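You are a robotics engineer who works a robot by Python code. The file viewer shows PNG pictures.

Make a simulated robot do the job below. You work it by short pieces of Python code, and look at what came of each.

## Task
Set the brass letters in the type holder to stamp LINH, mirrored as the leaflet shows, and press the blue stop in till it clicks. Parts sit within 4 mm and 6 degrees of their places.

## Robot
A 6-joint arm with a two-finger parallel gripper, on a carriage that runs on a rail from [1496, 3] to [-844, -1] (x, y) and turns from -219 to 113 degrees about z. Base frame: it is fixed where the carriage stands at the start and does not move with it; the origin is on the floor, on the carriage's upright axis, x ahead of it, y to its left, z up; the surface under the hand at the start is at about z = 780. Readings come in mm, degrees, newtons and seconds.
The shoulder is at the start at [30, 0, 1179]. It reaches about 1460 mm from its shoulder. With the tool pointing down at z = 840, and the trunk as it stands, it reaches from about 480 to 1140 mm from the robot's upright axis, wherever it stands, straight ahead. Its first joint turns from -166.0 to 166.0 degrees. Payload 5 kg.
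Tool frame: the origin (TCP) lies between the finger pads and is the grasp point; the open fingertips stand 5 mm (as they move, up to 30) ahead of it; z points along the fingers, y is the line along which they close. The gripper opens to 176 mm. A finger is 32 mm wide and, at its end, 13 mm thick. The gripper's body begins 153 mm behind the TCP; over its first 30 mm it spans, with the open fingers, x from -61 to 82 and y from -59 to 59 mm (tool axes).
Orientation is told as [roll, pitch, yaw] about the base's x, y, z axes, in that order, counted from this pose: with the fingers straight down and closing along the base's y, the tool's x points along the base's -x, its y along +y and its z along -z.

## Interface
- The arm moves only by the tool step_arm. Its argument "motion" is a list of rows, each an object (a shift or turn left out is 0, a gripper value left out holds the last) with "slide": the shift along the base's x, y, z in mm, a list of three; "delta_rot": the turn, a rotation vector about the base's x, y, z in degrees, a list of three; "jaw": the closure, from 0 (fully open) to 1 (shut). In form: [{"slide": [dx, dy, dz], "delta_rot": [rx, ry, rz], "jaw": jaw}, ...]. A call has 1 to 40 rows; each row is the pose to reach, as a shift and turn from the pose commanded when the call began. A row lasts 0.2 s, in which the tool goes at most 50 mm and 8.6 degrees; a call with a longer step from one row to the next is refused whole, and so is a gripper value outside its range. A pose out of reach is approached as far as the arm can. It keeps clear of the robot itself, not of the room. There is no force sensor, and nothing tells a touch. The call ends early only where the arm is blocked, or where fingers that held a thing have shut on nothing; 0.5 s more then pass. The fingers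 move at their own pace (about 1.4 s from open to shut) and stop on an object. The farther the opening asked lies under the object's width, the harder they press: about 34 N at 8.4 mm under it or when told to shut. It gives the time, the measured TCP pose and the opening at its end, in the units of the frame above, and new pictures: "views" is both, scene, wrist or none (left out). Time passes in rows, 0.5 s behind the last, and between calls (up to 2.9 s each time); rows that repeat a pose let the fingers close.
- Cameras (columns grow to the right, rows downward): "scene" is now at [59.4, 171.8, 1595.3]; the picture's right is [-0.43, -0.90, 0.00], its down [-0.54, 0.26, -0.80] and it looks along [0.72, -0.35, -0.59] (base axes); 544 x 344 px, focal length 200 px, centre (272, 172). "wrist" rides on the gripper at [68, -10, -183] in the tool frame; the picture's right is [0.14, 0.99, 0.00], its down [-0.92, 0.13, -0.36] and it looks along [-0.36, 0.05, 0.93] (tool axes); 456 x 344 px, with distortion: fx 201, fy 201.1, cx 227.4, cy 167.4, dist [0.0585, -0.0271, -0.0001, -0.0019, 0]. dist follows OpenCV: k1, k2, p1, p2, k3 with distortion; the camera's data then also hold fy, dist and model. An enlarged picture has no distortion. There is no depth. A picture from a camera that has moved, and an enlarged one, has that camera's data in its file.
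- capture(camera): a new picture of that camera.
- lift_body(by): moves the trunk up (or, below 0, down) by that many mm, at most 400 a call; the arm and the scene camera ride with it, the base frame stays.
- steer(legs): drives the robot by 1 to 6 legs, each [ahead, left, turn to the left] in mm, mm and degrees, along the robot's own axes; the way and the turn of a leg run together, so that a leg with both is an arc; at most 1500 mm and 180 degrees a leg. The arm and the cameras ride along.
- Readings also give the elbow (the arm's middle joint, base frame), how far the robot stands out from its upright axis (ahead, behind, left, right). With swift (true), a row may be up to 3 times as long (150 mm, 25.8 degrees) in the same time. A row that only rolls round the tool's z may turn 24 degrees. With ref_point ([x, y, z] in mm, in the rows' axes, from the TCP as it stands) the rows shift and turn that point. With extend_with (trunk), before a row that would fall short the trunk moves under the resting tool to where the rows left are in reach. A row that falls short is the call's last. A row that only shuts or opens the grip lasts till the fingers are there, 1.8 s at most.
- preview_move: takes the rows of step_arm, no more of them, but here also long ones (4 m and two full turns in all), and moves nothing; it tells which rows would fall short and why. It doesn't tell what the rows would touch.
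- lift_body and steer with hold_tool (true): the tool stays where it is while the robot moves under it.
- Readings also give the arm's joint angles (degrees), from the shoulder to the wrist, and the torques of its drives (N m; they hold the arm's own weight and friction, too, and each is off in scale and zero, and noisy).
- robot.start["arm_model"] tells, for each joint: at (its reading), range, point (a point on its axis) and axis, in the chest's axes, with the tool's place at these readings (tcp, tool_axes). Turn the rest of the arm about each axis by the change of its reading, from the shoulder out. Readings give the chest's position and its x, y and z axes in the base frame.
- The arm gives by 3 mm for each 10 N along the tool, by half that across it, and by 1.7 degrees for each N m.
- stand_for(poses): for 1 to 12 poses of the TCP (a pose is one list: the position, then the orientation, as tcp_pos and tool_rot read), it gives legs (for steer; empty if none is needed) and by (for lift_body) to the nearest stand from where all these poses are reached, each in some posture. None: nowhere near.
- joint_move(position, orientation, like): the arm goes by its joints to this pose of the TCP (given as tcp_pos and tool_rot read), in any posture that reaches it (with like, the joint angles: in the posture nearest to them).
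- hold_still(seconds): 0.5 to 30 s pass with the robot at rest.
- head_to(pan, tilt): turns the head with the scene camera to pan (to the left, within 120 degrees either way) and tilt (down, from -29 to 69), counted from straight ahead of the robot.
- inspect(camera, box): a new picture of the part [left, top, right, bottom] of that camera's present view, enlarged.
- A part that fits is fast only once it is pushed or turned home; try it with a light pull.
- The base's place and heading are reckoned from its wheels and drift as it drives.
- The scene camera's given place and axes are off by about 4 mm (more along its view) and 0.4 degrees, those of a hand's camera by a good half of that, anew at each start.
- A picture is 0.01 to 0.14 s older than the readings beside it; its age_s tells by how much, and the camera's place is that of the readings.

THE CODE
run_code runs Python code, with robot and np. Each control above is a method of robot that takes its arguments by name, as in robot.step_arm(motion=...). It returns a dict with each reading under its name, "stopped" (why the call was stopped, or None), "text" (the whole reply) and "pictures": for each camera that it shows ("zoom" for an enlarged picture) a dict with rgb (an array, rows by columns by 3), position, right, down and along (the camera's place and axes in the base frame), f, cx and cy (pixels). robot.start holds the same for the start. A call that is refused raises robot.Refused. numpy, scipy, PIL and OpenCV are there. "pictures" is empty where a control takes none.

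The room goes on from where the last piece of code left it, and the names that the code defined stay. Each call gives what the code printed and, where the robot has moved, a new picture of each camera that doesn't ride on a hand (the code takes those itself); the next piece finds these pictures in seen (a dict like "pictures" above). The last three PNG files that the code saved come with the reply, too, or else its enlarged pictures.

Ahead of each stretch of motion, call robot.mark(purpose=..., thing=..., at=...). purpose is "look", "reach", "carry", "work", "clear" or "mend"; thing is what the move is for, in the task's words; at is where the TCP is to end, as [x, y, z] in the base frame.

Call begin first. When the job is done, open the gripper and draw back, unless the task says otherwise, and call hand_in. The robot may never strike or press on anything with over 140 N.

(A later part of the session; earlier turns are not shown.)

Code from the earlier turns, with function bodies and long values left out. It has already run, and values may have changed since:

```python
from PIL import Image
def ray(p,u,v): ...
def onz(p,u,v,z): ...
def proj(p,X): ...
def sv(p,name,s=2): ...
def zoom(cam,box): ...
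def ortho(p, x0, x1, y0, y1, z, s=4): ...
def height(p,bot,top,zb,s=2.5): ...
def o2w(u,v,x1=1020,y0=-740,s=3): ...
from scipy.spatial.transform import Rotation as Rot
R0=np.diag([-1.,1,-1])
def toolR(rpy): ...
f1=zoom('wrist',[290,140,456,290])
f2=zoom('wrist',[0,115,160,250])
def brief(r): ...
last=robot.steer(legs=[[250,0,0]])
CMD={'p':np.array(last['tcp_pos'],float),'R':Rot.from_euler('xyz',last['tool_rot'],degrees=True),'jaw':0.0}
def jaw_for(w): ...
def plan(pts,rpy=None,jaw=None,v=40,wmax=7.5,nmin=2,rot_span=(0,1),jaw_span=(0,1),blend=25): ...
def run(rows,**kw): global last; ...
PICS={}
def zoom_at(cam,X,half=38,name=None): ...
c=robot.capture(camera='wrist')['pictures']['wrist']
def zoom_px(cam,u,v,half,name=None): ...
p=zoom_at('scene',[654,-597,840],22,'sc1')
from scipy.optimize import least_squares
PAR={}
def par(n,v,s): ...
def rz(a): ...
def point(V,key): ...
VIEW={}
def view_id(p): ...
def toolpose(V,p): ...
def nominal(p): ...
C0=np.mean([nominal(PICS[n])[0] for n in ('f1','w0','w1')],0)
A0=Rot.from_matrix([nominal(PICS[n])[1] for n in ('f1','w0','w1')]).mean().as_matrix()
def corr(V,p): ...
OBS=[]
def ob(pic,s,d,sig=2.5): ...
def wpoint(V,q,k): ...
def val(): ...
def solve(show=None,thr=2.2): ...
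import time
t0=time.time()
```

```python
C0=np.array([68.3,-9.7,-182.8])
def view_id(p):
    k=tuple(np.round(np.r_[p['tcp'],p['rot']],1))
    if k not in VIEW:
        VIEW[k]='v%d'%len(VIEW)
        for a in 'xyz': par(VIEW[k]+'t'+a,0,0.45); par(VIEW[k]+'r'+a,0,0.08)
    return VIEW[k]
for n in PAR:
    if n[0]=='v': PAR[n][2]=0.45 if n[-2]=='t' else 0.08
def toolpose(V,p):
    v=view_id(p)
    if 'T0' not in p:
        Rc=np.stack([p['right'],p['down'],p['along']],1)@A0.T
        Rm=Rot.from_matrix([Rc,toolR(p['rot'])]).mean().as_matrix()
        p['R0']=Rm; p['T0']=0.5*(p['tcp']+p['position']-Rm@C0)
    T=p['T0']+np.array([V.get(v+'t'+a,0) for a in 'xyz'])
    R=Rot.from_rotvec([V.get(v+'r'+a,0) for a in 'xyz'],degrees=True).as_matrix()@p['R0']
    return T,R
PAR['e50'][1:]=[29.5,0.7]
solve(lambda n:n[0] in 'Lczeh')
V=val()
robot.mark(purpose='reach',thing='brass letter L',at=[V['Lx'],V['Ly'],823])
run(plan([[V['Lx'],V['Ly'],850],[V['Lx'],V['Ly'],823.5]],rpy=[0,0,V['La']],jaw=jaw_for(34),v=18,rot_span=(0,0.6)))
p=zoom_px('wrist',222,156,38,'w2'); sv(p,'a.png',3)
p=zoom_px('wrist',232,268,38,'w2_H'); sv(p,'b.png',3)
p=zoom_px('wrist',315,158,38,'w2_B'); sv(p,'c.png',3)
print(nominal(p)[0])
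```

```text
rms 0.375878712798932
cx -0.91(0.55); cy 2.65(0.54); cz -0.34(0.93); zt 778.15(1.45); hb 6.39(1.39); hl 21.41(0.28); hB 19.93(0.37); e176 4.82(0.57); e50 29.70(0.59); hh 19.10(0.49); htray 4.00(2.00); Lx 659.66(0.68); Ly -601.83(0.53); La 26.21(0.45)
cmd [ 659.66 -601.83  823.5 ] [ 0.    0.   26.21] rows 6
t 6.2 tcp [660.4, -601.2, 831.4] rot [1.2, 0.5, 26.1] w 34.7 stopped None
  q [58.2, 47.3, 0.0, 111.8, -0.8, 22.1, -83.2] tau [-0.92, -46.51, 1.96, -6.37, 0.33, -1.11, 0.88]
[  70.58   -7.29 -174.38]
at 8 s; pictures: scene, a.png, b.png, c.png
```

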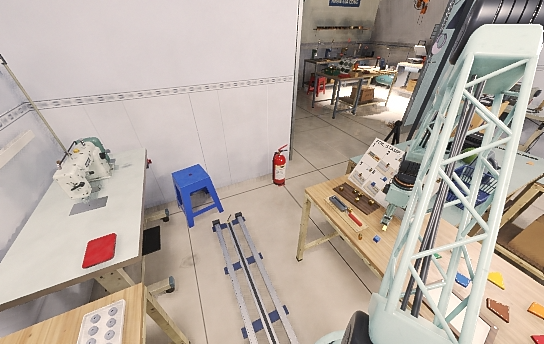

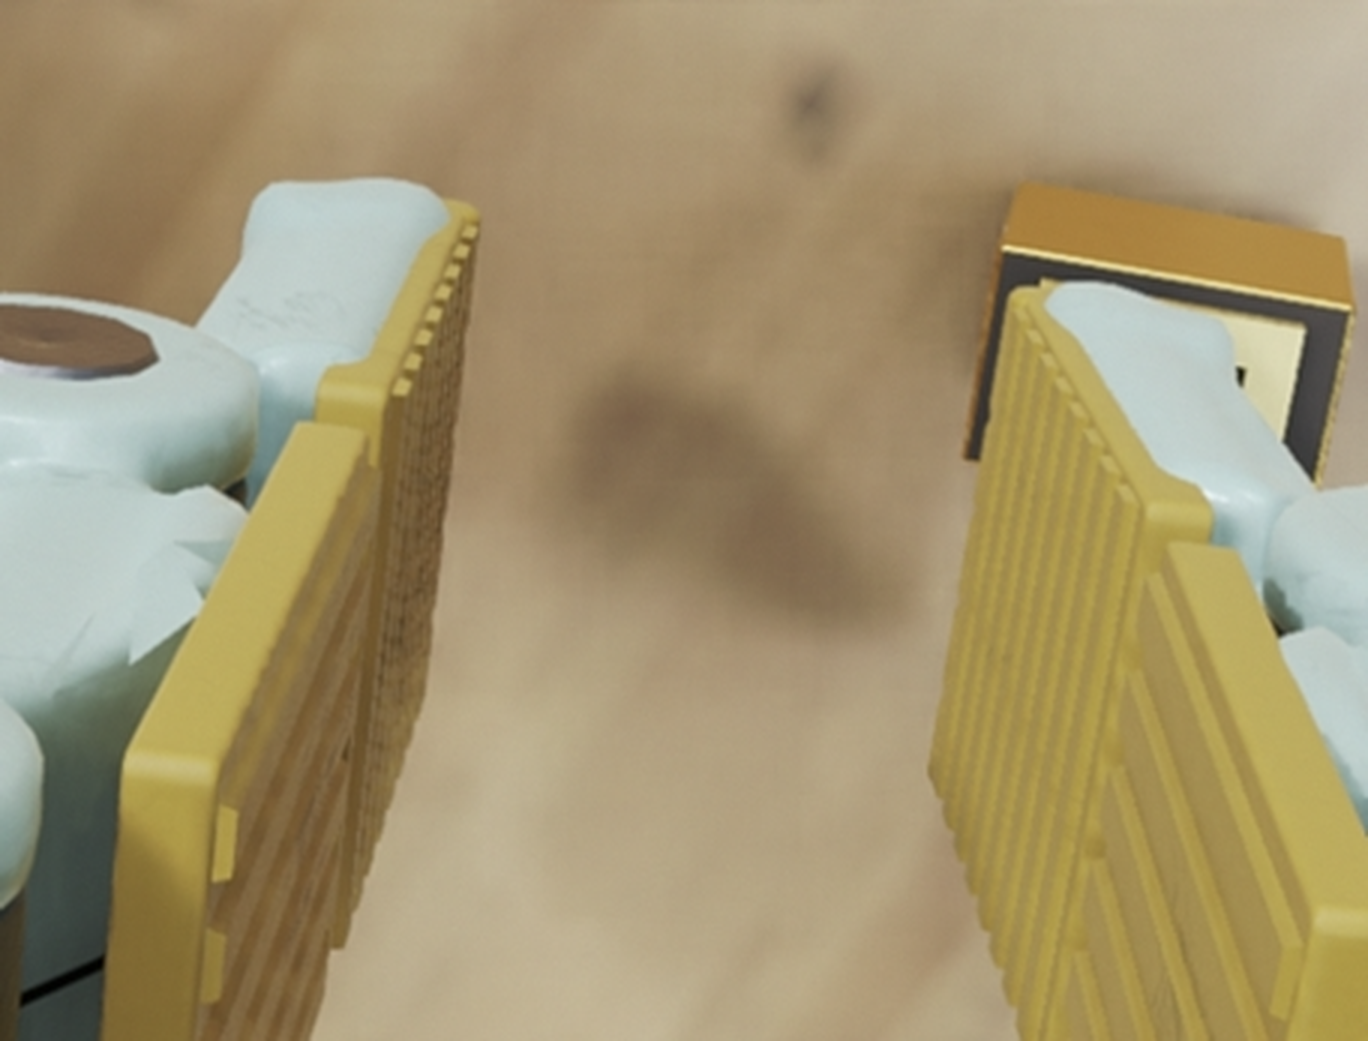

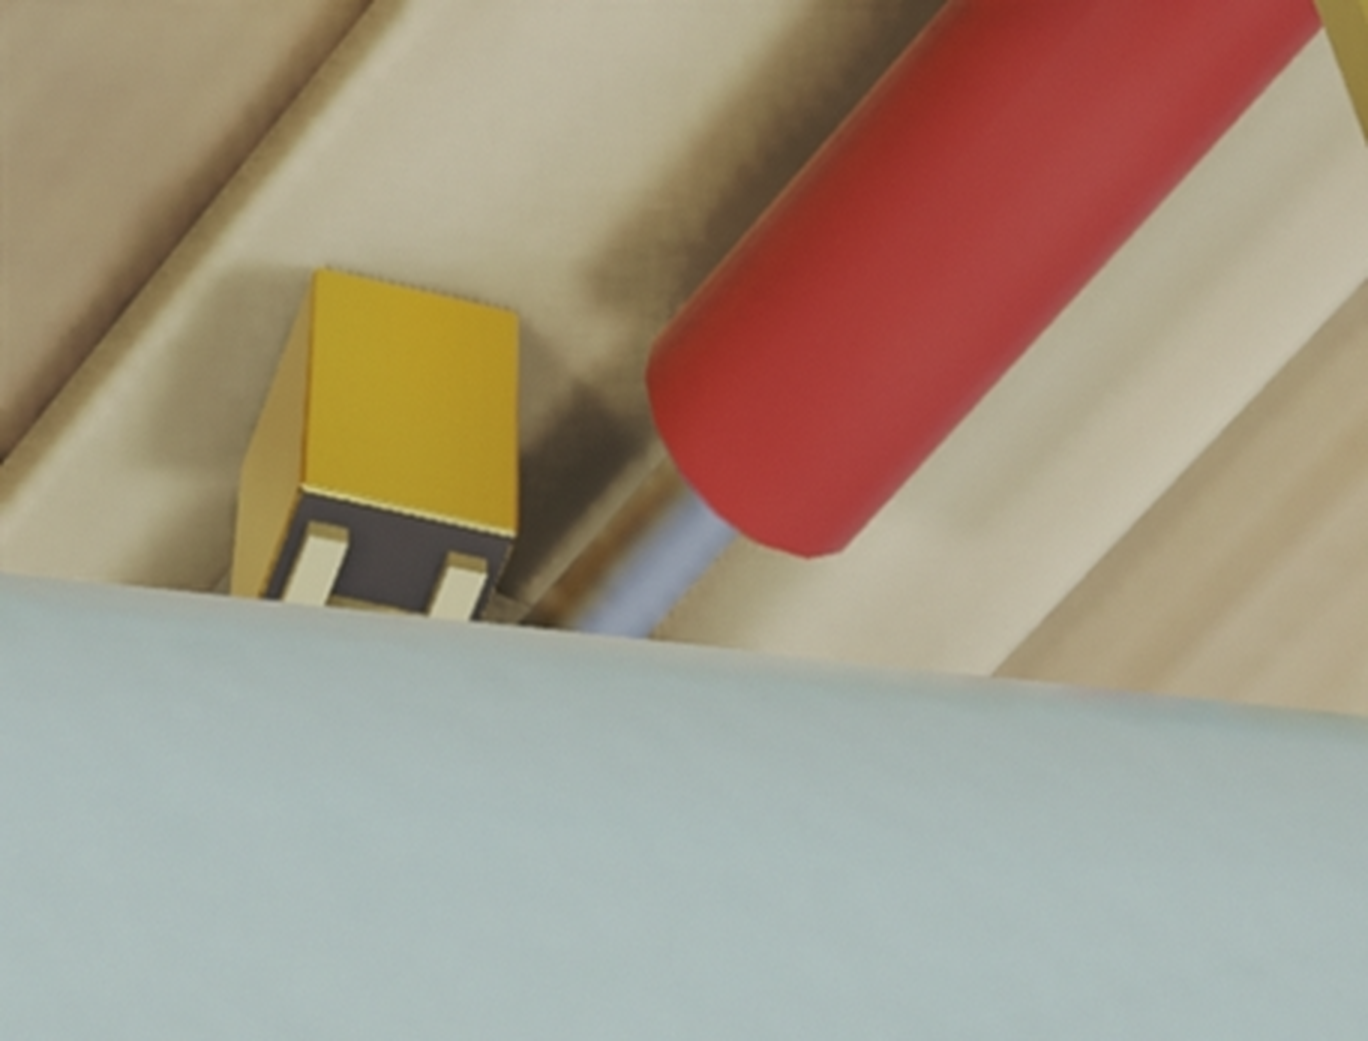

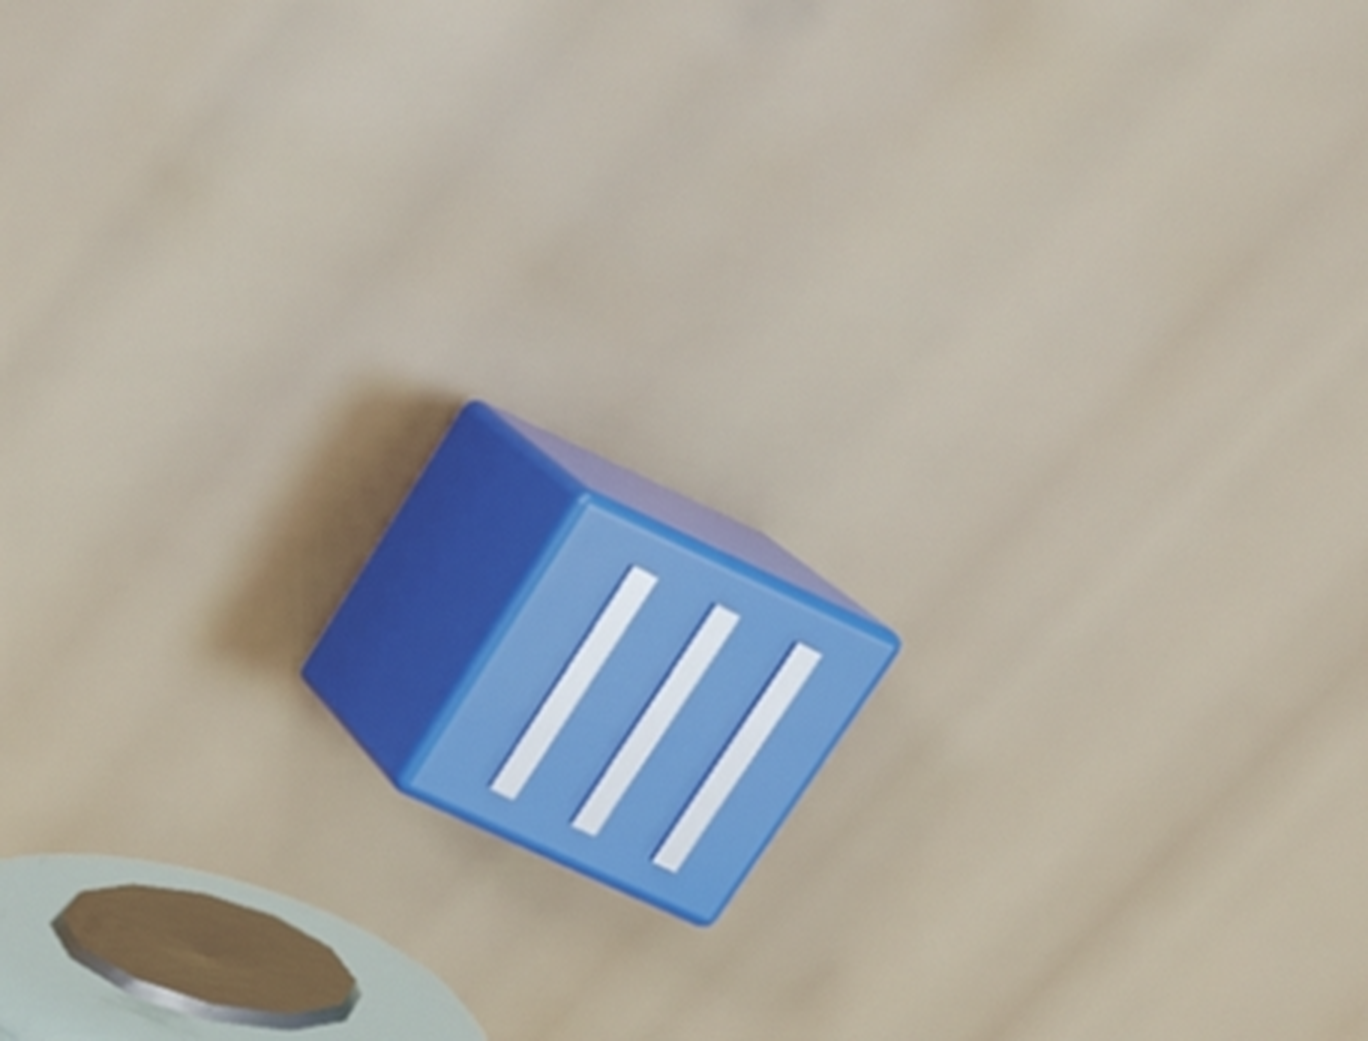

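```python
def camonly(p):
    Rc=np.stack([p['right'],p['down'],p['along']],1)@A0.T
    Rc=Rot.from_matrix(Rc).as_matrix()
    p['R0']=Rc; p['T0']=p['position']-Rc@C0
    return p['T0'],Rot.from_matrix(Rc@R0).as_euler('xyz',degrees=True)
for n in ('w2','w2_H','w2_B'): print(camonly(PICS[n]))
V=val()
q=corr(V,PICS['w2'])
for k in [('F',1,-1,'e50'),('F',1,1,'e50'),('F',-1,1,'e50'),('pt','k1','t')]: print(k,proj(q,wpoint(V,q,k))*3)
q=corr(V,PICS['w2_B'])
for k in [('B',-1,1,0),('B',-1,-1,0),('B',1,1,1),('B',1,-1,1)]: print(k,proj(q,wpoint(V,q,k))*3)
q=corr(V,PICS['w2_H'])
for k in [('H',-1,1,0),('H',1,1,0),('H',-1,1,1),('H',1,1,1)]: print(k,proj(q,wpoint(V,q,k))*3)
q=corr(V,PICS['w2'])
a=onz(q,1001/3,245/3,V['zt']+V['hl']);b=onz(q,1355/3,307/3,V['zt']+V['hl']);print(a,b,np.linalg.norm(a-b))
p=zoom_at('scene',[654,-597,820],30,'sc2'); sv(p,'a.png',2.5)
c=robot.capture(camera='wrist'); print(c['text']); sv(c['pictures']['wrist'],'b.png',2.5)
```

```text
(array([ 661.07, -602.25,  830.69]), array([ 1.03,  0.35, 26.03]))
(array([ 660.94, -600.67,  829.58]), array([ 0.85,  0.32, 25.99]))
(array([ 660.17, -602.31,  823.44]), array([ 0.05, -0.03, 26.26]))
('F', 1, -1, 'e50') [[476.17 209.01]]
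('F', 1, 1, 'e50') [[1049.    289.14]]
('F', -1, 1, 'e50') [[965.41 767.53]]
('pt', 'k1', 't') [[825.12  99.85]]
('B', -1, 1, 0) [[463.85 405.12]]
('B', -1, -1, 0) [[292.48 680.84]]
('B', 1, 1, 1) [[897.88 651.23]]
('B', 1, -1, 1) [[702.15 937.33]]
('H', -1, 1, 0) [[315.53 262.25]]
('H', 1, 1, 0) [[516.24 307.78]]
('H', -1, 1, 1) [[299.86 478.61]]
('H', 1, 1, 1) [[515.33 525.85]]
[ 638.61 -596.74  799.56] [ 629.68 -576.52  799.56] 22.10569369752107
taken
at 8 s; pictures: a.png, b.png
```

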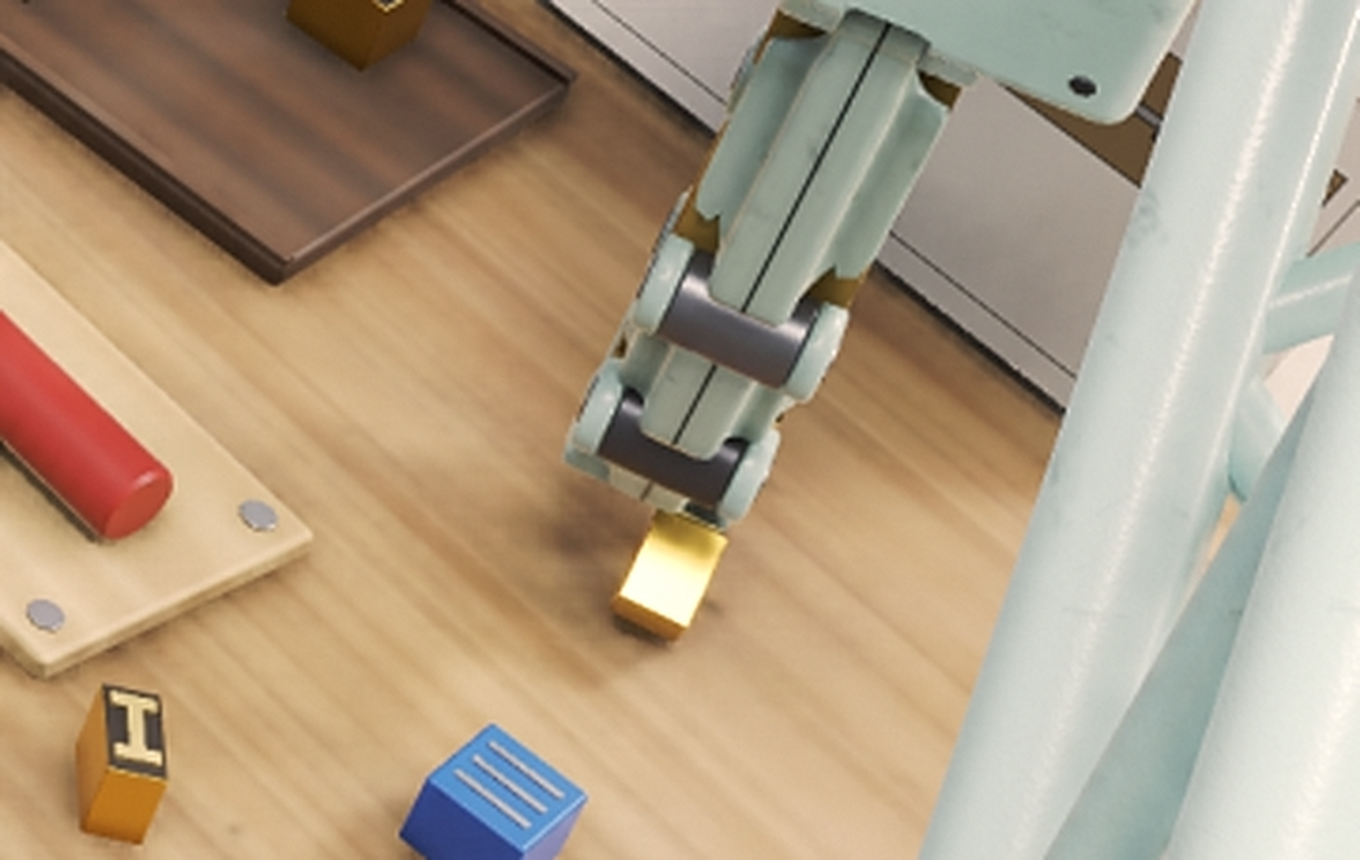

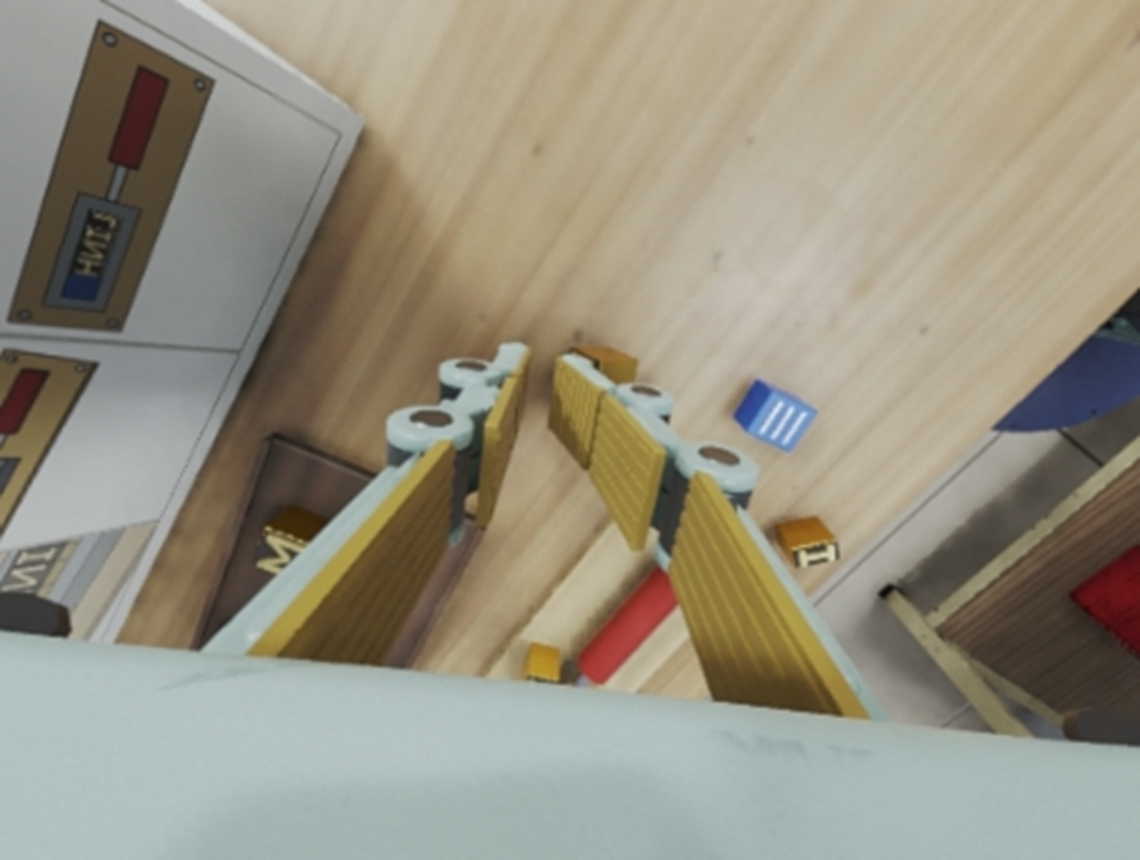

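```python
p=zoom_at('scene',[645,-585,795],12,'sc3'); sv(p,'a.png',2.5)
p=zoom_px('wrist',232,152,30,'w3'); sv(p,'b.png',3)
print(camonly(p)); print(c.keys())
```

```text
(array([ 660.17, -602.31,  823.44]), array([ 0.05, -0.03, 26.26]))
dict_keys(['stopped', 'text', 'taken', 'pictures'])
at 8 s; pictures: a.png, b.png
```

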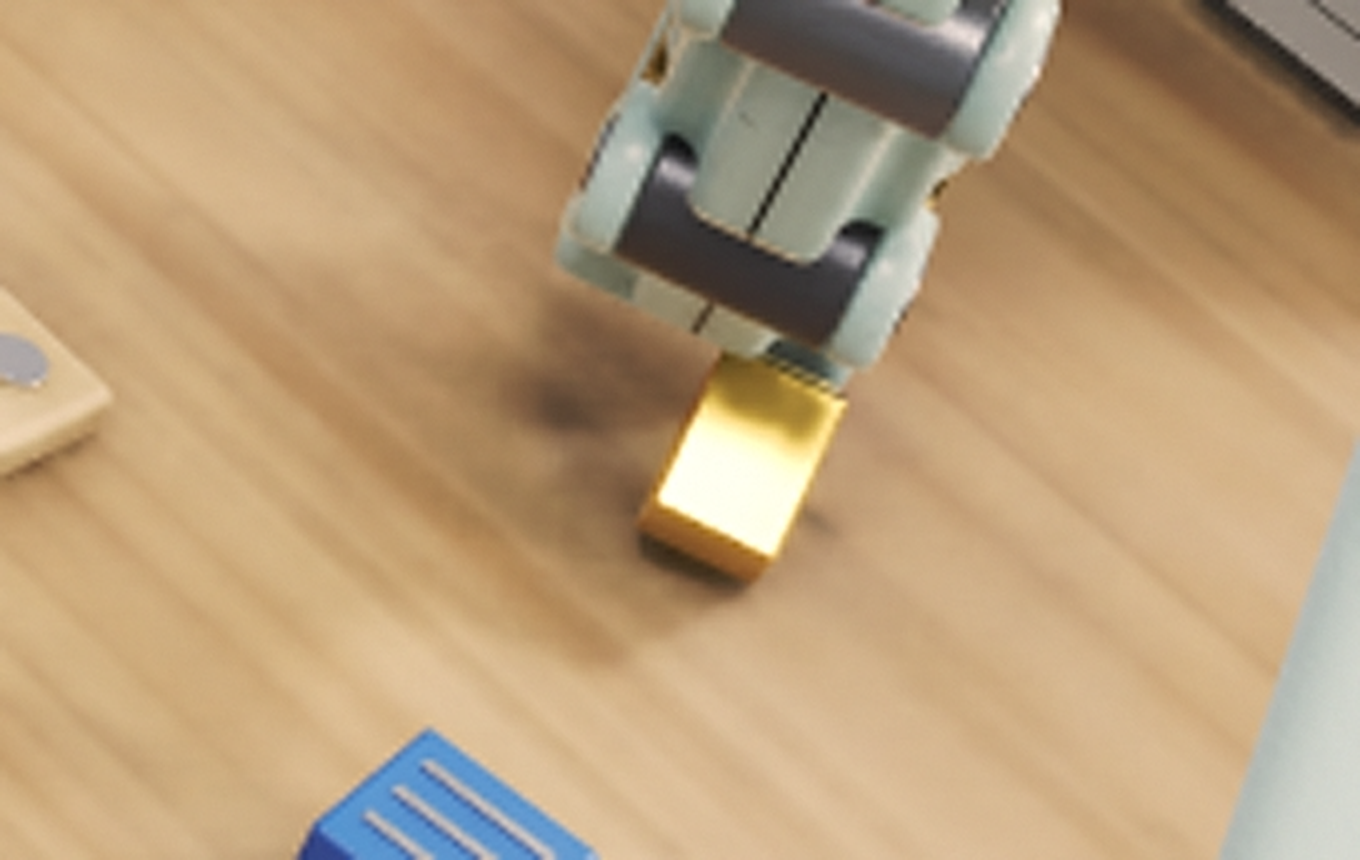

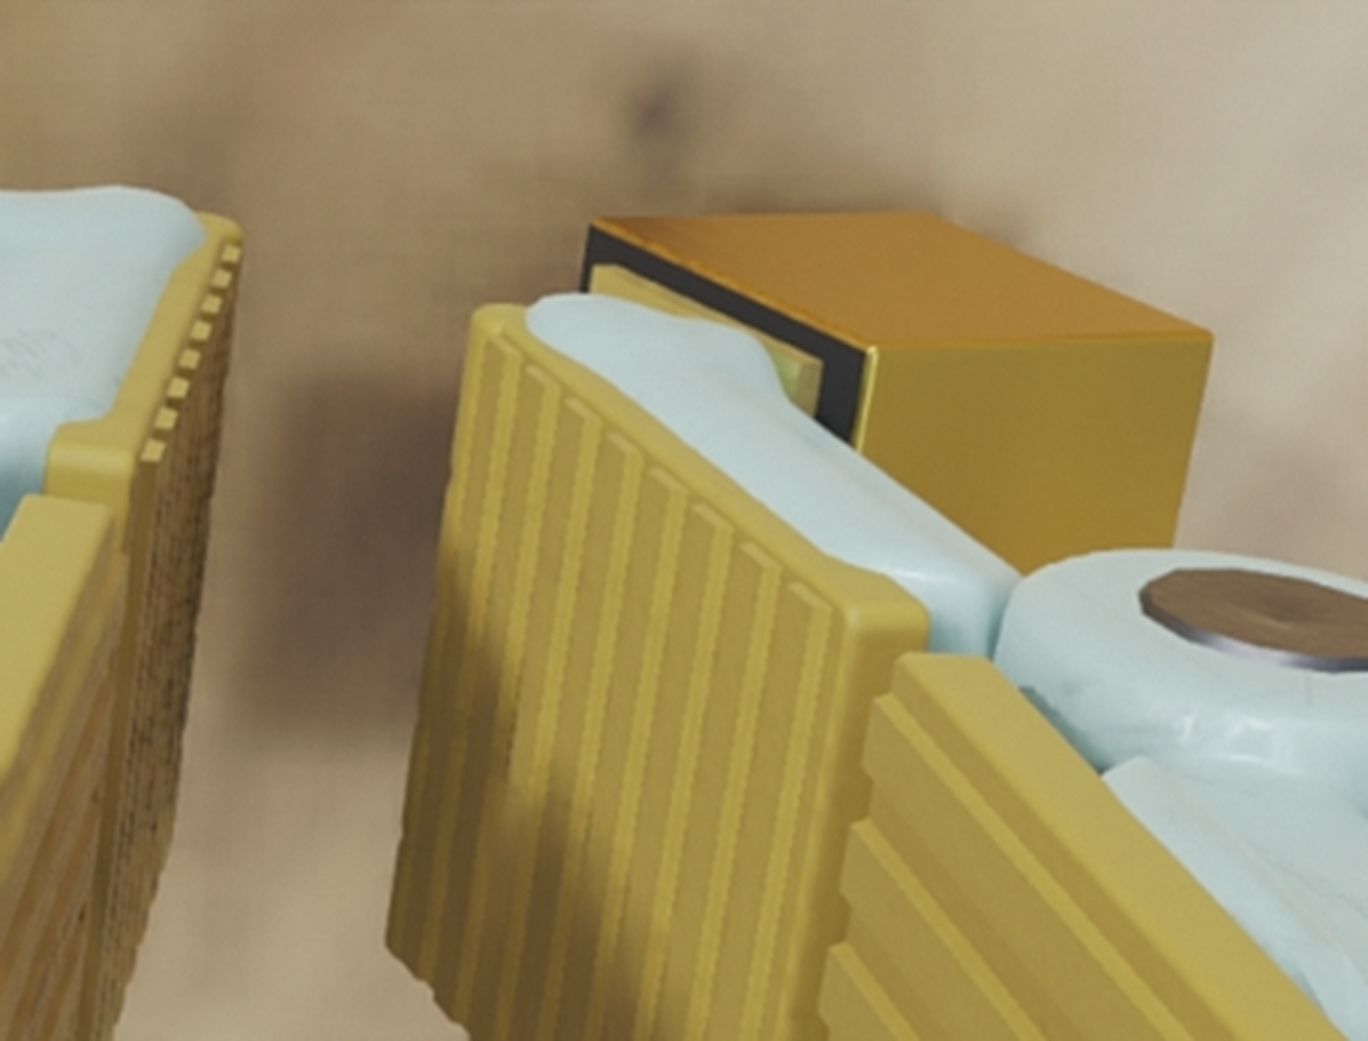

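```python
V=val(); q=corr(V,PICS['w3'])
def fit6(q,obs,dims,x0,s=3):
    def res(x):
        R=Rot.from_euler('xyz',x[3:],degrees=True)
        return np.concatenate([proj(q,x[:3]+R.apply(np.array(k)*np.array(dims)/2))[0]*s-np.array(uv) for k,uv in obs.items()])
    r=least_squares(res,x0); return r.x,r.fun
dims=(13.6,21.9,21.5)
x,f=fit6(q,{(-1,-1,1):(593,220),(-1,1,1):(872,347),(-1,-1,-1):(928,212),(-1,1,-1):(1214,333)},dims,[645,-592,793,40,0,26])
print(x,f)
R=Rot.from_euler('xyz',x[3:],degrees=True)
for k in [(-1,-1,1),(-1,1,1),(-1,-1,-1),(-1,1,-1),(1,-1,-1)]:
    P=x[:3]+R.apply(np.array(k)*np.array(dims)/2); print(k,P,rz(26.2).T@(P-q['T']))
def ontoolx(q,u,v,xx,s=3):
    o,d=ray(q,u/s,v/s); o=q['R'].T@(o-q['T']); d=q['R'].T@d
    return o+d*(xx-o[0])/d[0]
print('right tip',ontoolx(q,472,313,15.7),ontoolx(q,385,945,-15.7),'pad top',ontoolx(q,850,610,15.7))
print('left tip',ontoolx(q,243,230,15.7),'pad top',ontoolx(q,133,455,15.7))
```

```text
[ 643.79 -591.85  790.17   54.71   -0.24   26.23] [ 0.37 -0.47 -0.32  0.44 -0.4   0.48  0.34 -0.45]
(-1, -1, 1) [ 644.37 -608.39  787.42] [-16.86   1.51 -36.02]
(-1, 1, 1) [ 638.72 -597.08  805.29] [-16.94  14.16 -18.15]
(-1, -1, -1) [ 636.67 -592.63  775.  ] [-16.82  19.06 -48.44]
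(-1, 1, -1) [ 631.01 -581.31  792.87] [-16.9   31.71 -30.57]
(1, -1, -1) [ 648.87 -586.62  775.05] [ -3.22  19.07 -48.39]
right tip [15.7  -4.01 19.15] [-15.7   -3.99  19.19] pad top [ 15.7   11.25 -17.86]
left tip [ 15.7  -15.14  28.77] pad top [ 15.7  -16.88 -10.4 ]
at 8 s; pictures: none, as the robot has not moved
```

```python
ey=rz(26.2)@np.array([0,1,0])
tgt=CMD['p']+ey*2+np.array([0,0,6.])
robot.mark(purpose='mend',thing='brass letter L',at=list(tgt))
run(plan([tgt],v=1.0))
p=zoom_px('wrist',236,152,38,'w4'); sv(p,'a.png',2)
p=zoom_at('scene',[645,-585,795],16); sv(p,'b.png',1.5)
```

```text
cmd [ 658.77 -600.04  829.5 ] [ 0.    0.   26.21] rows 9
t 10.0 tcp [659.8, -600.0, 829.4] rot [0.2, 0.1, 26.3] w 34.7 stopped None
  q [58.3, 47.0, 0.0, 112.8, -0.2, 20.4, -84.1] tau [-2.15, -56.02, 0.14, -5.72, 0.46, 0.72, 1.09]
at 11 s; pictures: scene, a.png, b.png
```

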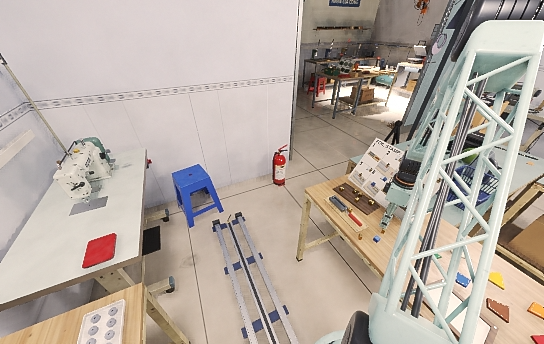

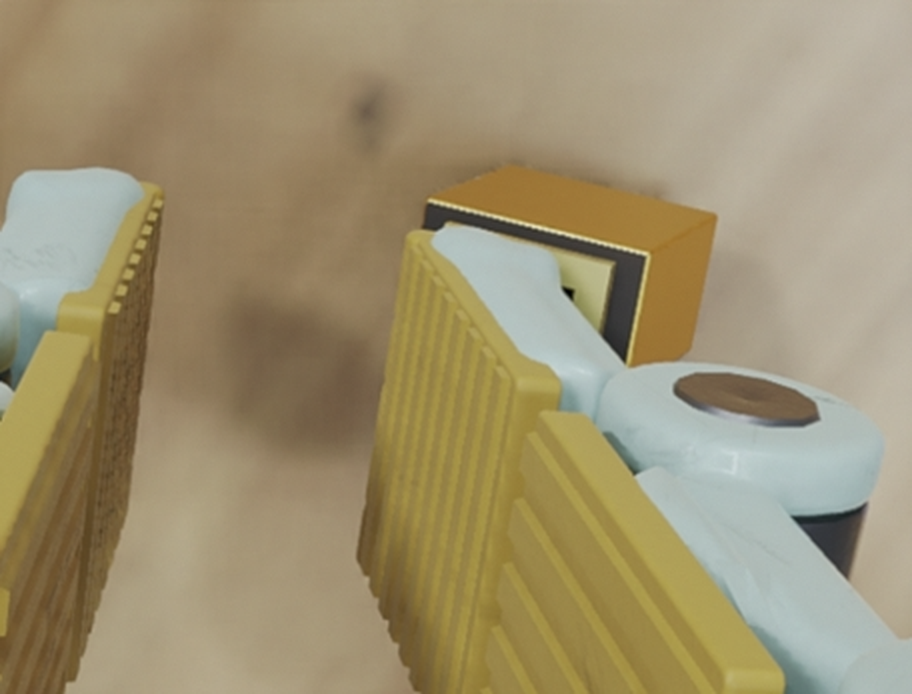

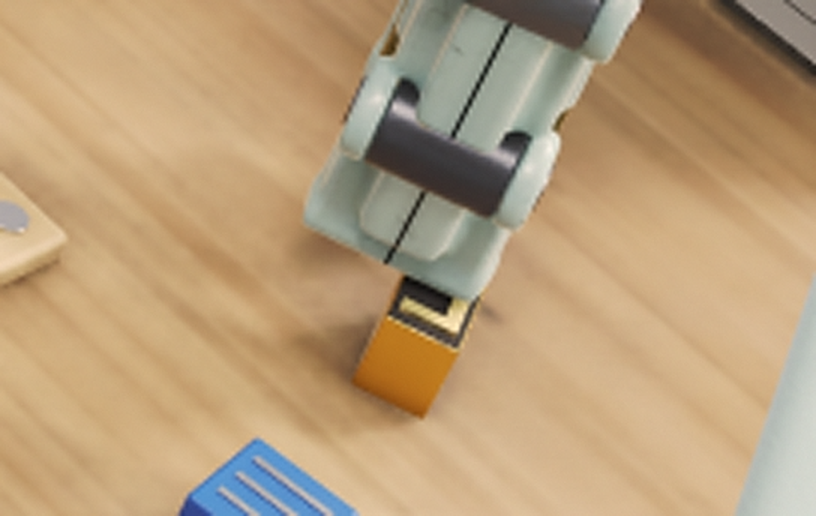

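```python
def chain(*segs):
    """join several plans into one call"""
    sav=dict(CMD); rows=[]
    for kw in segs:
        rs=plan(**kw)
        p0,R0_=CMD['p'],CMD['R']
        for r_ in rs:
            P=p0+np.array(r_['slide']); R=Rot.from_rotvec(r_['delta_rot'],degrees=True)*R0_
            n={'slide':[float(x) for x in P-sav['p']],'delta_rot':[float(x) for x in (R*sav['R'].inv()).as_rotvec(degrees=True)]}
            if 'jaw' in r_: n['jaw']=r_['jaw']; CMD['jaw']=r_['jaw']
            rows.append(n)
        CMD['p'],CMD['R']=P,R
    CMD.update(sav); return rows
robot.mark(purpose='mend',thing='brass letter L',at=[638,-580,841])
p0=CMD['p']
run(chain(dict(pts=[p0+ey*1+[0,0,5]],v=1.8),dict(pts=[p0+ey*1+[0,0,12],[638,-580,841]],v=10,jaw=jaw_for(38),jaw_span=(0.5,1))))
p=zoom_px('wrist',222,152,38,'w5'); sv(p,'a.png',3)
p=zoom_px('wrist',312,185,50,'w5_B'); sv(p,'b.png',3)
print(nominal(p)[0])
```

```text
cmd [ 638. -580.  841.] [ 0.    0.   26.21] rows 9
t 12.9 tcp [638.1, -581.4, 839.5] rot [-0.4, -0.1, 26.2] w 38.1 stopped None
  q [59.1, 45.0, 0.0, 117.0, 0.7, 17.7, -85.5] tau [-3.11, -56.99, 1.05, -5.9, 0.57, 0.49, 0.78]
[  67.57   -8.76 -181.26]
at 13 s; pictures: scene, a.png, b.png
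```

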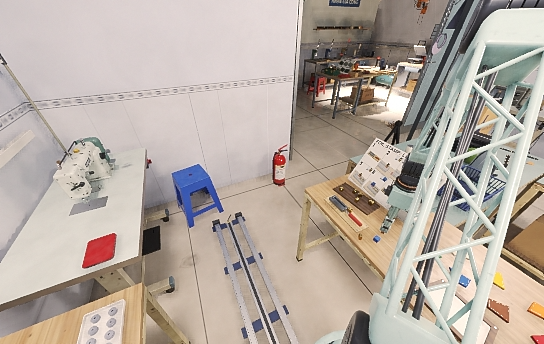

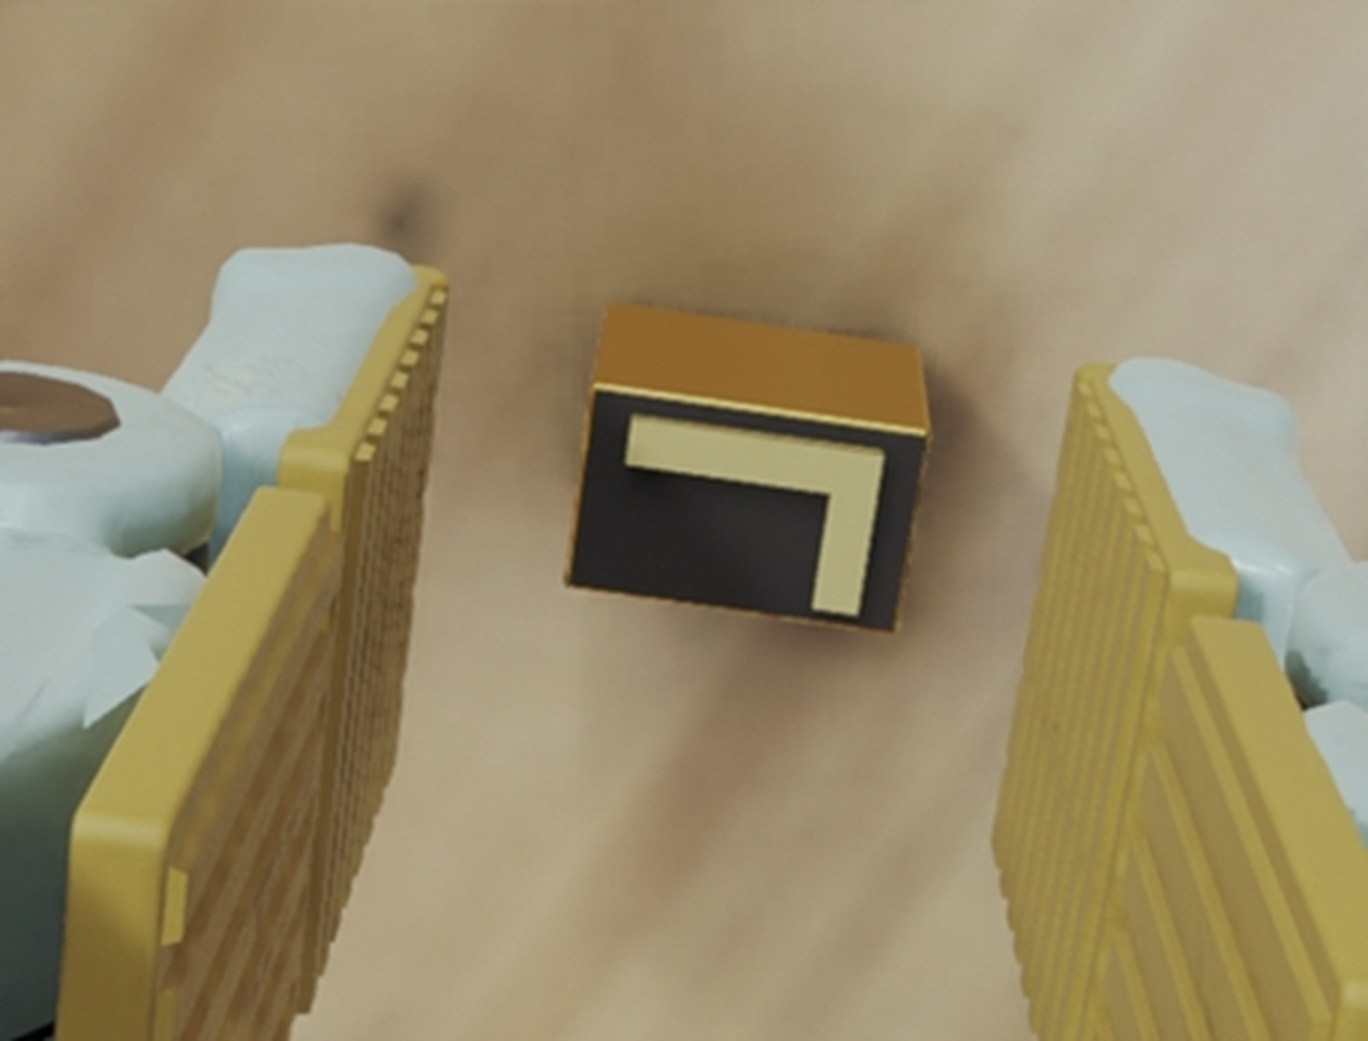

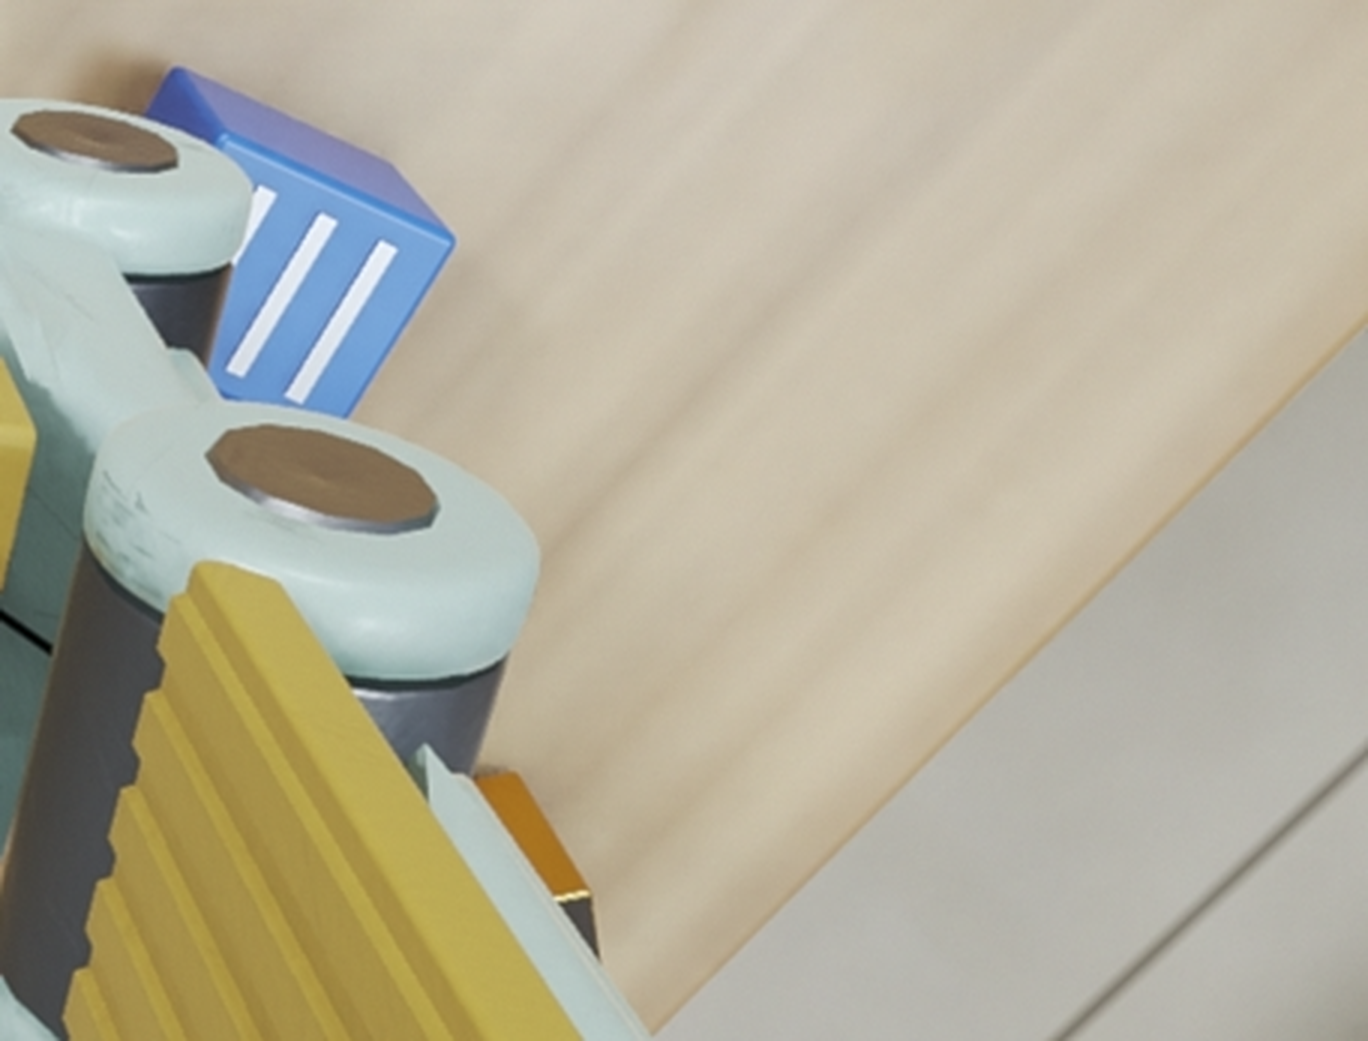

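```python
def fixpic(p):
    T,e=camonly(p); p['tcp']=T; p['rot']=e
for n,p in PICS.items():
    if n[0] in 'wf': fixpic(p)
for n in [n for n in PAR if n[0]=='v']: del PAR[n]
VIEW.clear()
def settle():
    a=None
    for i in range(12):
        c=robot.capture(camera='wrist')['pictures']['wrist']
        if a is not None and np.allclose(a,c['position']): break
        a=c['position']
    fixpic(c); print('rest pose',c['tcp'],c['rot'],'after',i); return c
def zoom_px(cam,u,v,half,name=None):
    W,H=(456,344) if cam=='wrist' else (544,344)
    hv=half*H/W
    u=np.clip(u,half,W-half); v=np.clip(v,hv,H-hv)
    p=zoom(cam,[round(u-half),round(v-hv),round(u+half),round(v+hv)])
    p['w']=last['gripper_width']
    if cam=='wrist': fixpic(p)
    if name: PICS[name]=p
    return p
def zoom_at(cam,X,half=38,name=None):
    c=robot.capture(camera=cam)['pictures'][cam]
    u,v=proj(c,X)[0]; return zoom_px(cam,u,v,half,name)
_point=point
def point(V,key):
    if key[0]=='mv':
        n,sx,sy,top=key[1:]; b=n[0]
        z0=V['zt']+(V['hb'] if b=='H' else V['htray'] if b in 'NTE' else 0)
        d,h=(V['dB'],V['hB']) if b=='B' else (V['dl'],V['hl'])
        return np.array([V[n+'x'],V[n+'y'],z0])+rz(V[n+'a'])@np.array([sx*V['w'+b]/2,sy*d/2,top*h])
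    return _point(V,key)
par('L2x',638,20);par('L2y',-580,20);par('L2a',26,20)
for o in OBS: view_id(PICS[o[0]])
ob('w5',3,{('mv','L2',-1,-1,0):(607,304),('mv','L2',-1,1,0):(920,346),('mv','L2',-1,-1,1):(591,383),('mv','L2',-1,1,1):(931,432),('mv','L2',1,-1,1):(564,585),('mv','L2',1,1,1):(899,633),('pt','k1','t'):(400,214)})
ob('w5',3,{('F',1,-1,'e50'):(449,274),('F',-1,-1,'e50'):(396,760),('F',1,1,'e50'):(1076,366),('F',-1,1,'e50'):(991,842)},5)
ob('w2_B',3,{('B',-1,1,0):(470,397),('B',-1,-1,0):(299,675),('B',-1,1,1):(583,494),('B',1,1,1):(905,639),('B',-1,-1,1):(397,789),('B',1,-1,1):(710,930)},3)
ob('w5_B',3,{('B',-1,1,0):(173,64),('B',1,1,0):(382,156),('B',1,1,1):(458,240),('I',-1,1,0):(518,771),('I',-1,1,1):(591,893)},3)
solve()
settle(); print(PICS['w5']['tcp'],PICS['w5_B']['tcp'])
p=zoom_px('wrist',222,152,38,'w5b'); sv(p,'a.png',2)
```

```text
rms 0.49549318926537705
  out w5_B ('B', 1, 1, 0) [2.55 1.52]
cx -1.07(0.48); rx -0.06(0.11); cy 2.67(0.45); ry 0.03(0.12); cz -0.34(0.85); rz -0.19(0.09); zt 777.72(1.21); hb 6.30(1.37); hl 21.48(0.24); dl 21.78(0.12); hB 20.22(0.27); dB 21.42(0.13); wB 23.15(0.15); fw 15.69(0.12); e176 4.78(0.56); e50 29.71(0.58); pad -0.01(0.16); hh 19.13(0.49); pw 22.57(0.41); pl 87.00(3.00); ww 9.76(0.26); we 11.18(0.32); pd 12.00(2.00); htray 4.00(2.00); Lx 659.22(0.47); Ly -601.96(0.37); La 26.17(0.45); wL 13.58(0.14); Ix 659.92(0.55); Iy -452.46(0.69); Ia 49.24(0.96); wI 11.41(0.48); Hx 805.69(1.31); Hy -519.50(0.84); Ha 106.83(0.67); wH 16.79(0.27); Nx 870.00(30.00); Ny -662.00(30.00); Na -50.00(20.00); wN 19.00(3.00); Bx 617.78(0.41); By -513.02(0.53); Ba 99.81(0.24); Px 830.30(1.53); Py -497.84(0.98); Pa 0.03(0.54); Tx 907.00(30.00); Ty -655.00(30.00); Ta 8.00(20.00); wT 17.00(3.00); Ex 845.00(30.00); Ey -612.00(30.00); Ea 8.00(20.00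); wE 15.00(3.00); k1x 639.59(0.45); k1y -607.59(0.37); k3x 642.34(0.52); k3y -470.61(0.69); s1x 696.69(0.78); s1y -529.72(0.72); s2x 696.08(2.64); s2y -468.05(2.09); s1z 785.38(1.67); s2z 786.00(2.99); L2x 637.89(0.43); L2y -579.72(0.38); L2a 26.11(0.34)
rest pose [ 638.6  -580.17  838.05] [-0.38 -0.18 26.11] after 1
[ 638.6  -580.17  838.05] [ 638.6  -580.17  838.05]
at 13 s; pictures: a.png
```

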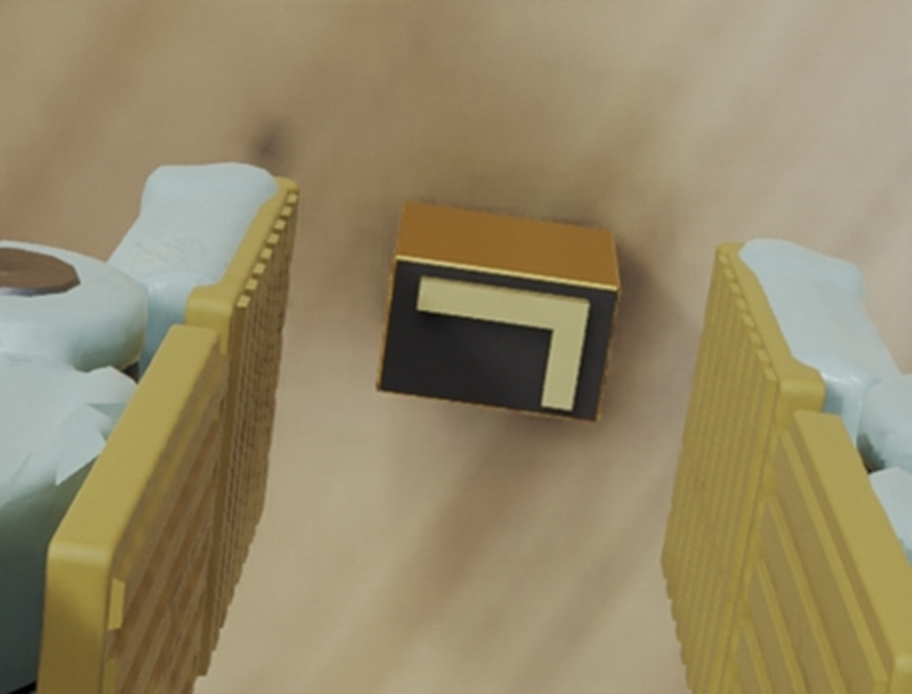

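```python
robot.mark(purpose='reach',thing='brass letter L',at=[637.8,-579.7,822.5])
run(plan([[637.7,-579.7,823]],v=8,jaw=jaw_for(33)))
settle()
p=zoom_px('wrist',222,156,38,'w6'); sv(p,'a.png',3)
```

```text
cmd [ 637.7 -579.7  823. ] [ 0.    0.   26.21] rows 3
t 14.1 tcp [638.0, -578.6, 821.6] rot [-0.2, -0.3, 26.4] w 32.6 stopped None
  q [59.0, 46.6, 0.0, 117.0, 0.5, 16.4, -85.4] tau [-0.97, -57.14, -0.26, -5.67, 0.68, 0.39, 0.83]
rest pose [ 639.34 -579.18  821.44] [-0.19 -0.23 26.18] after 1
at 14 s; pictures: scene, a.png
```

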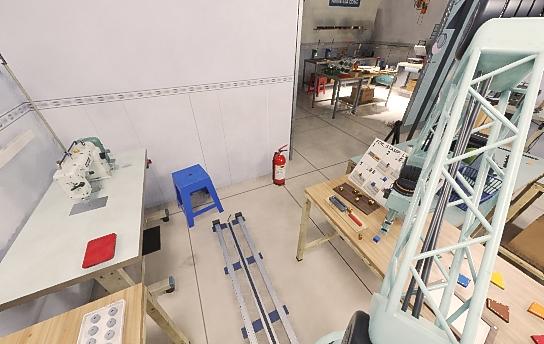

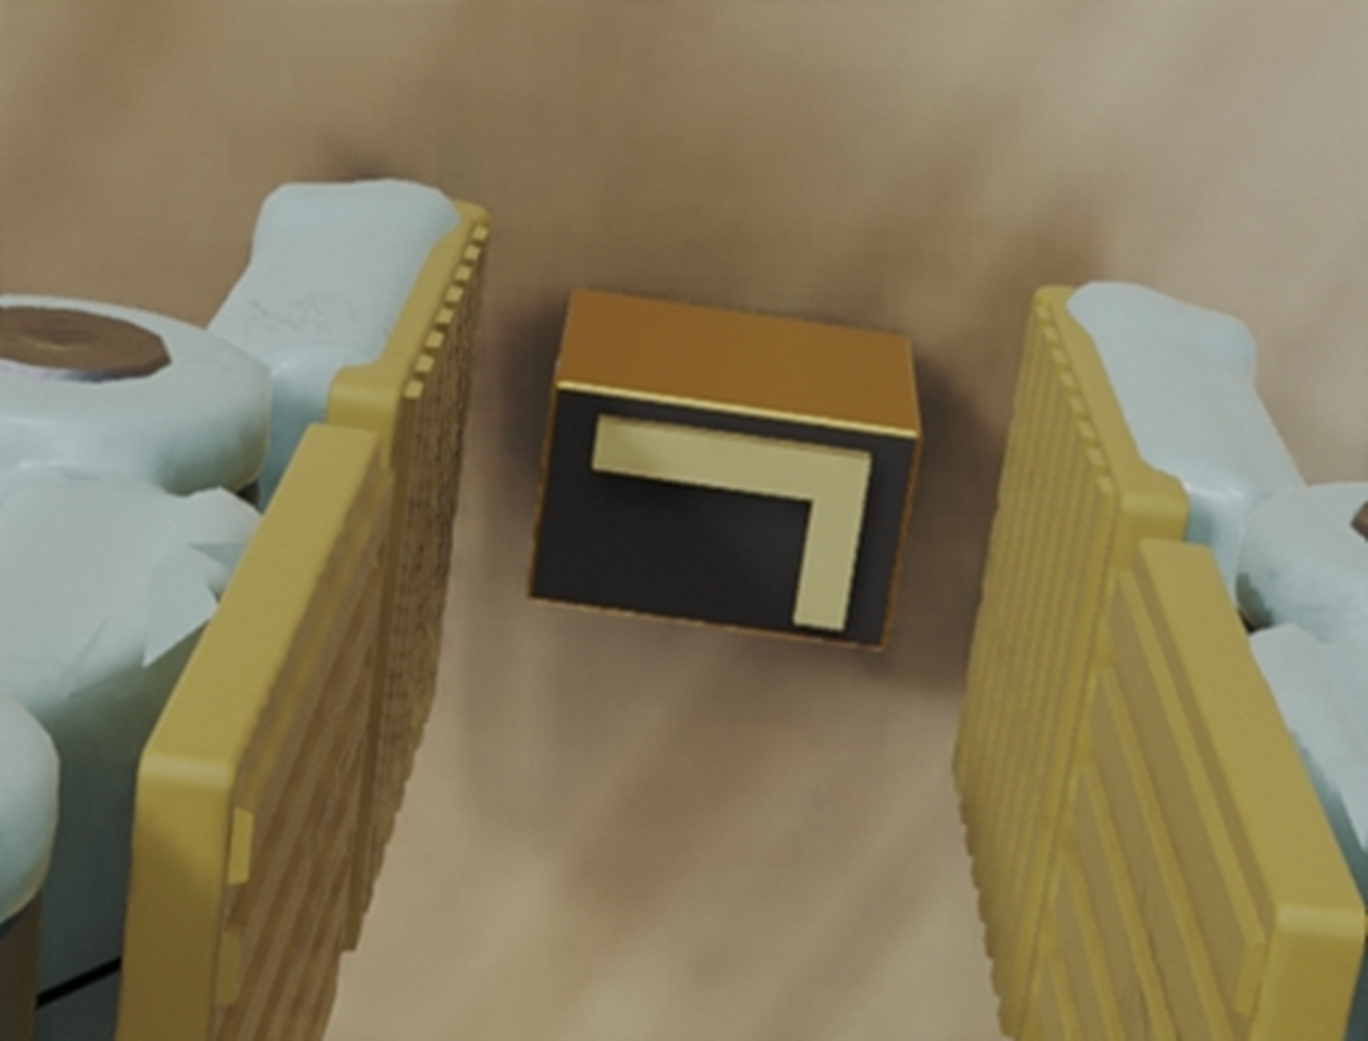

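```python
ob('w6',3,{('mv','L2',-1,-1,0):(572,290),('mv','L2',-1,1,0):(909,336),('mv','L2',-1,-1,1):(555,381),('mv','L2',-1,1,1):(921,433),('mv','L2',1,-1,1):(527,599),('mv','L2',1,1,1):(885,653)})
def grip(w,n=1):
    return run([{'jaw':jaw_for(w)} for i in range(n)])
grip(16)
settle()
p=zoom_px('wrist',222,156,38,'w7'); sv(p,'a.png',3)
```

```text
cmd [ 637.7 -579.7  823. ] [ 0.    0.   26.21] rows 1
t 14.9 tcp [638.0, -578.5, 821.6] rot [-0.2, -0.3, 26.4] w 22.1 stopped None
  q [59.0, 46.5, 0.0, 117.0, 0.5, 16.4, -85.4] tau [-2.85, -58.34, 0.55, -4.81, 0.47, 0.47, 0.68]
rest pose [ 639.34 -579.17  821.45] [-0.19 -0.23 26.18] after 1
at 15 s; pictures: scene, a.png
```

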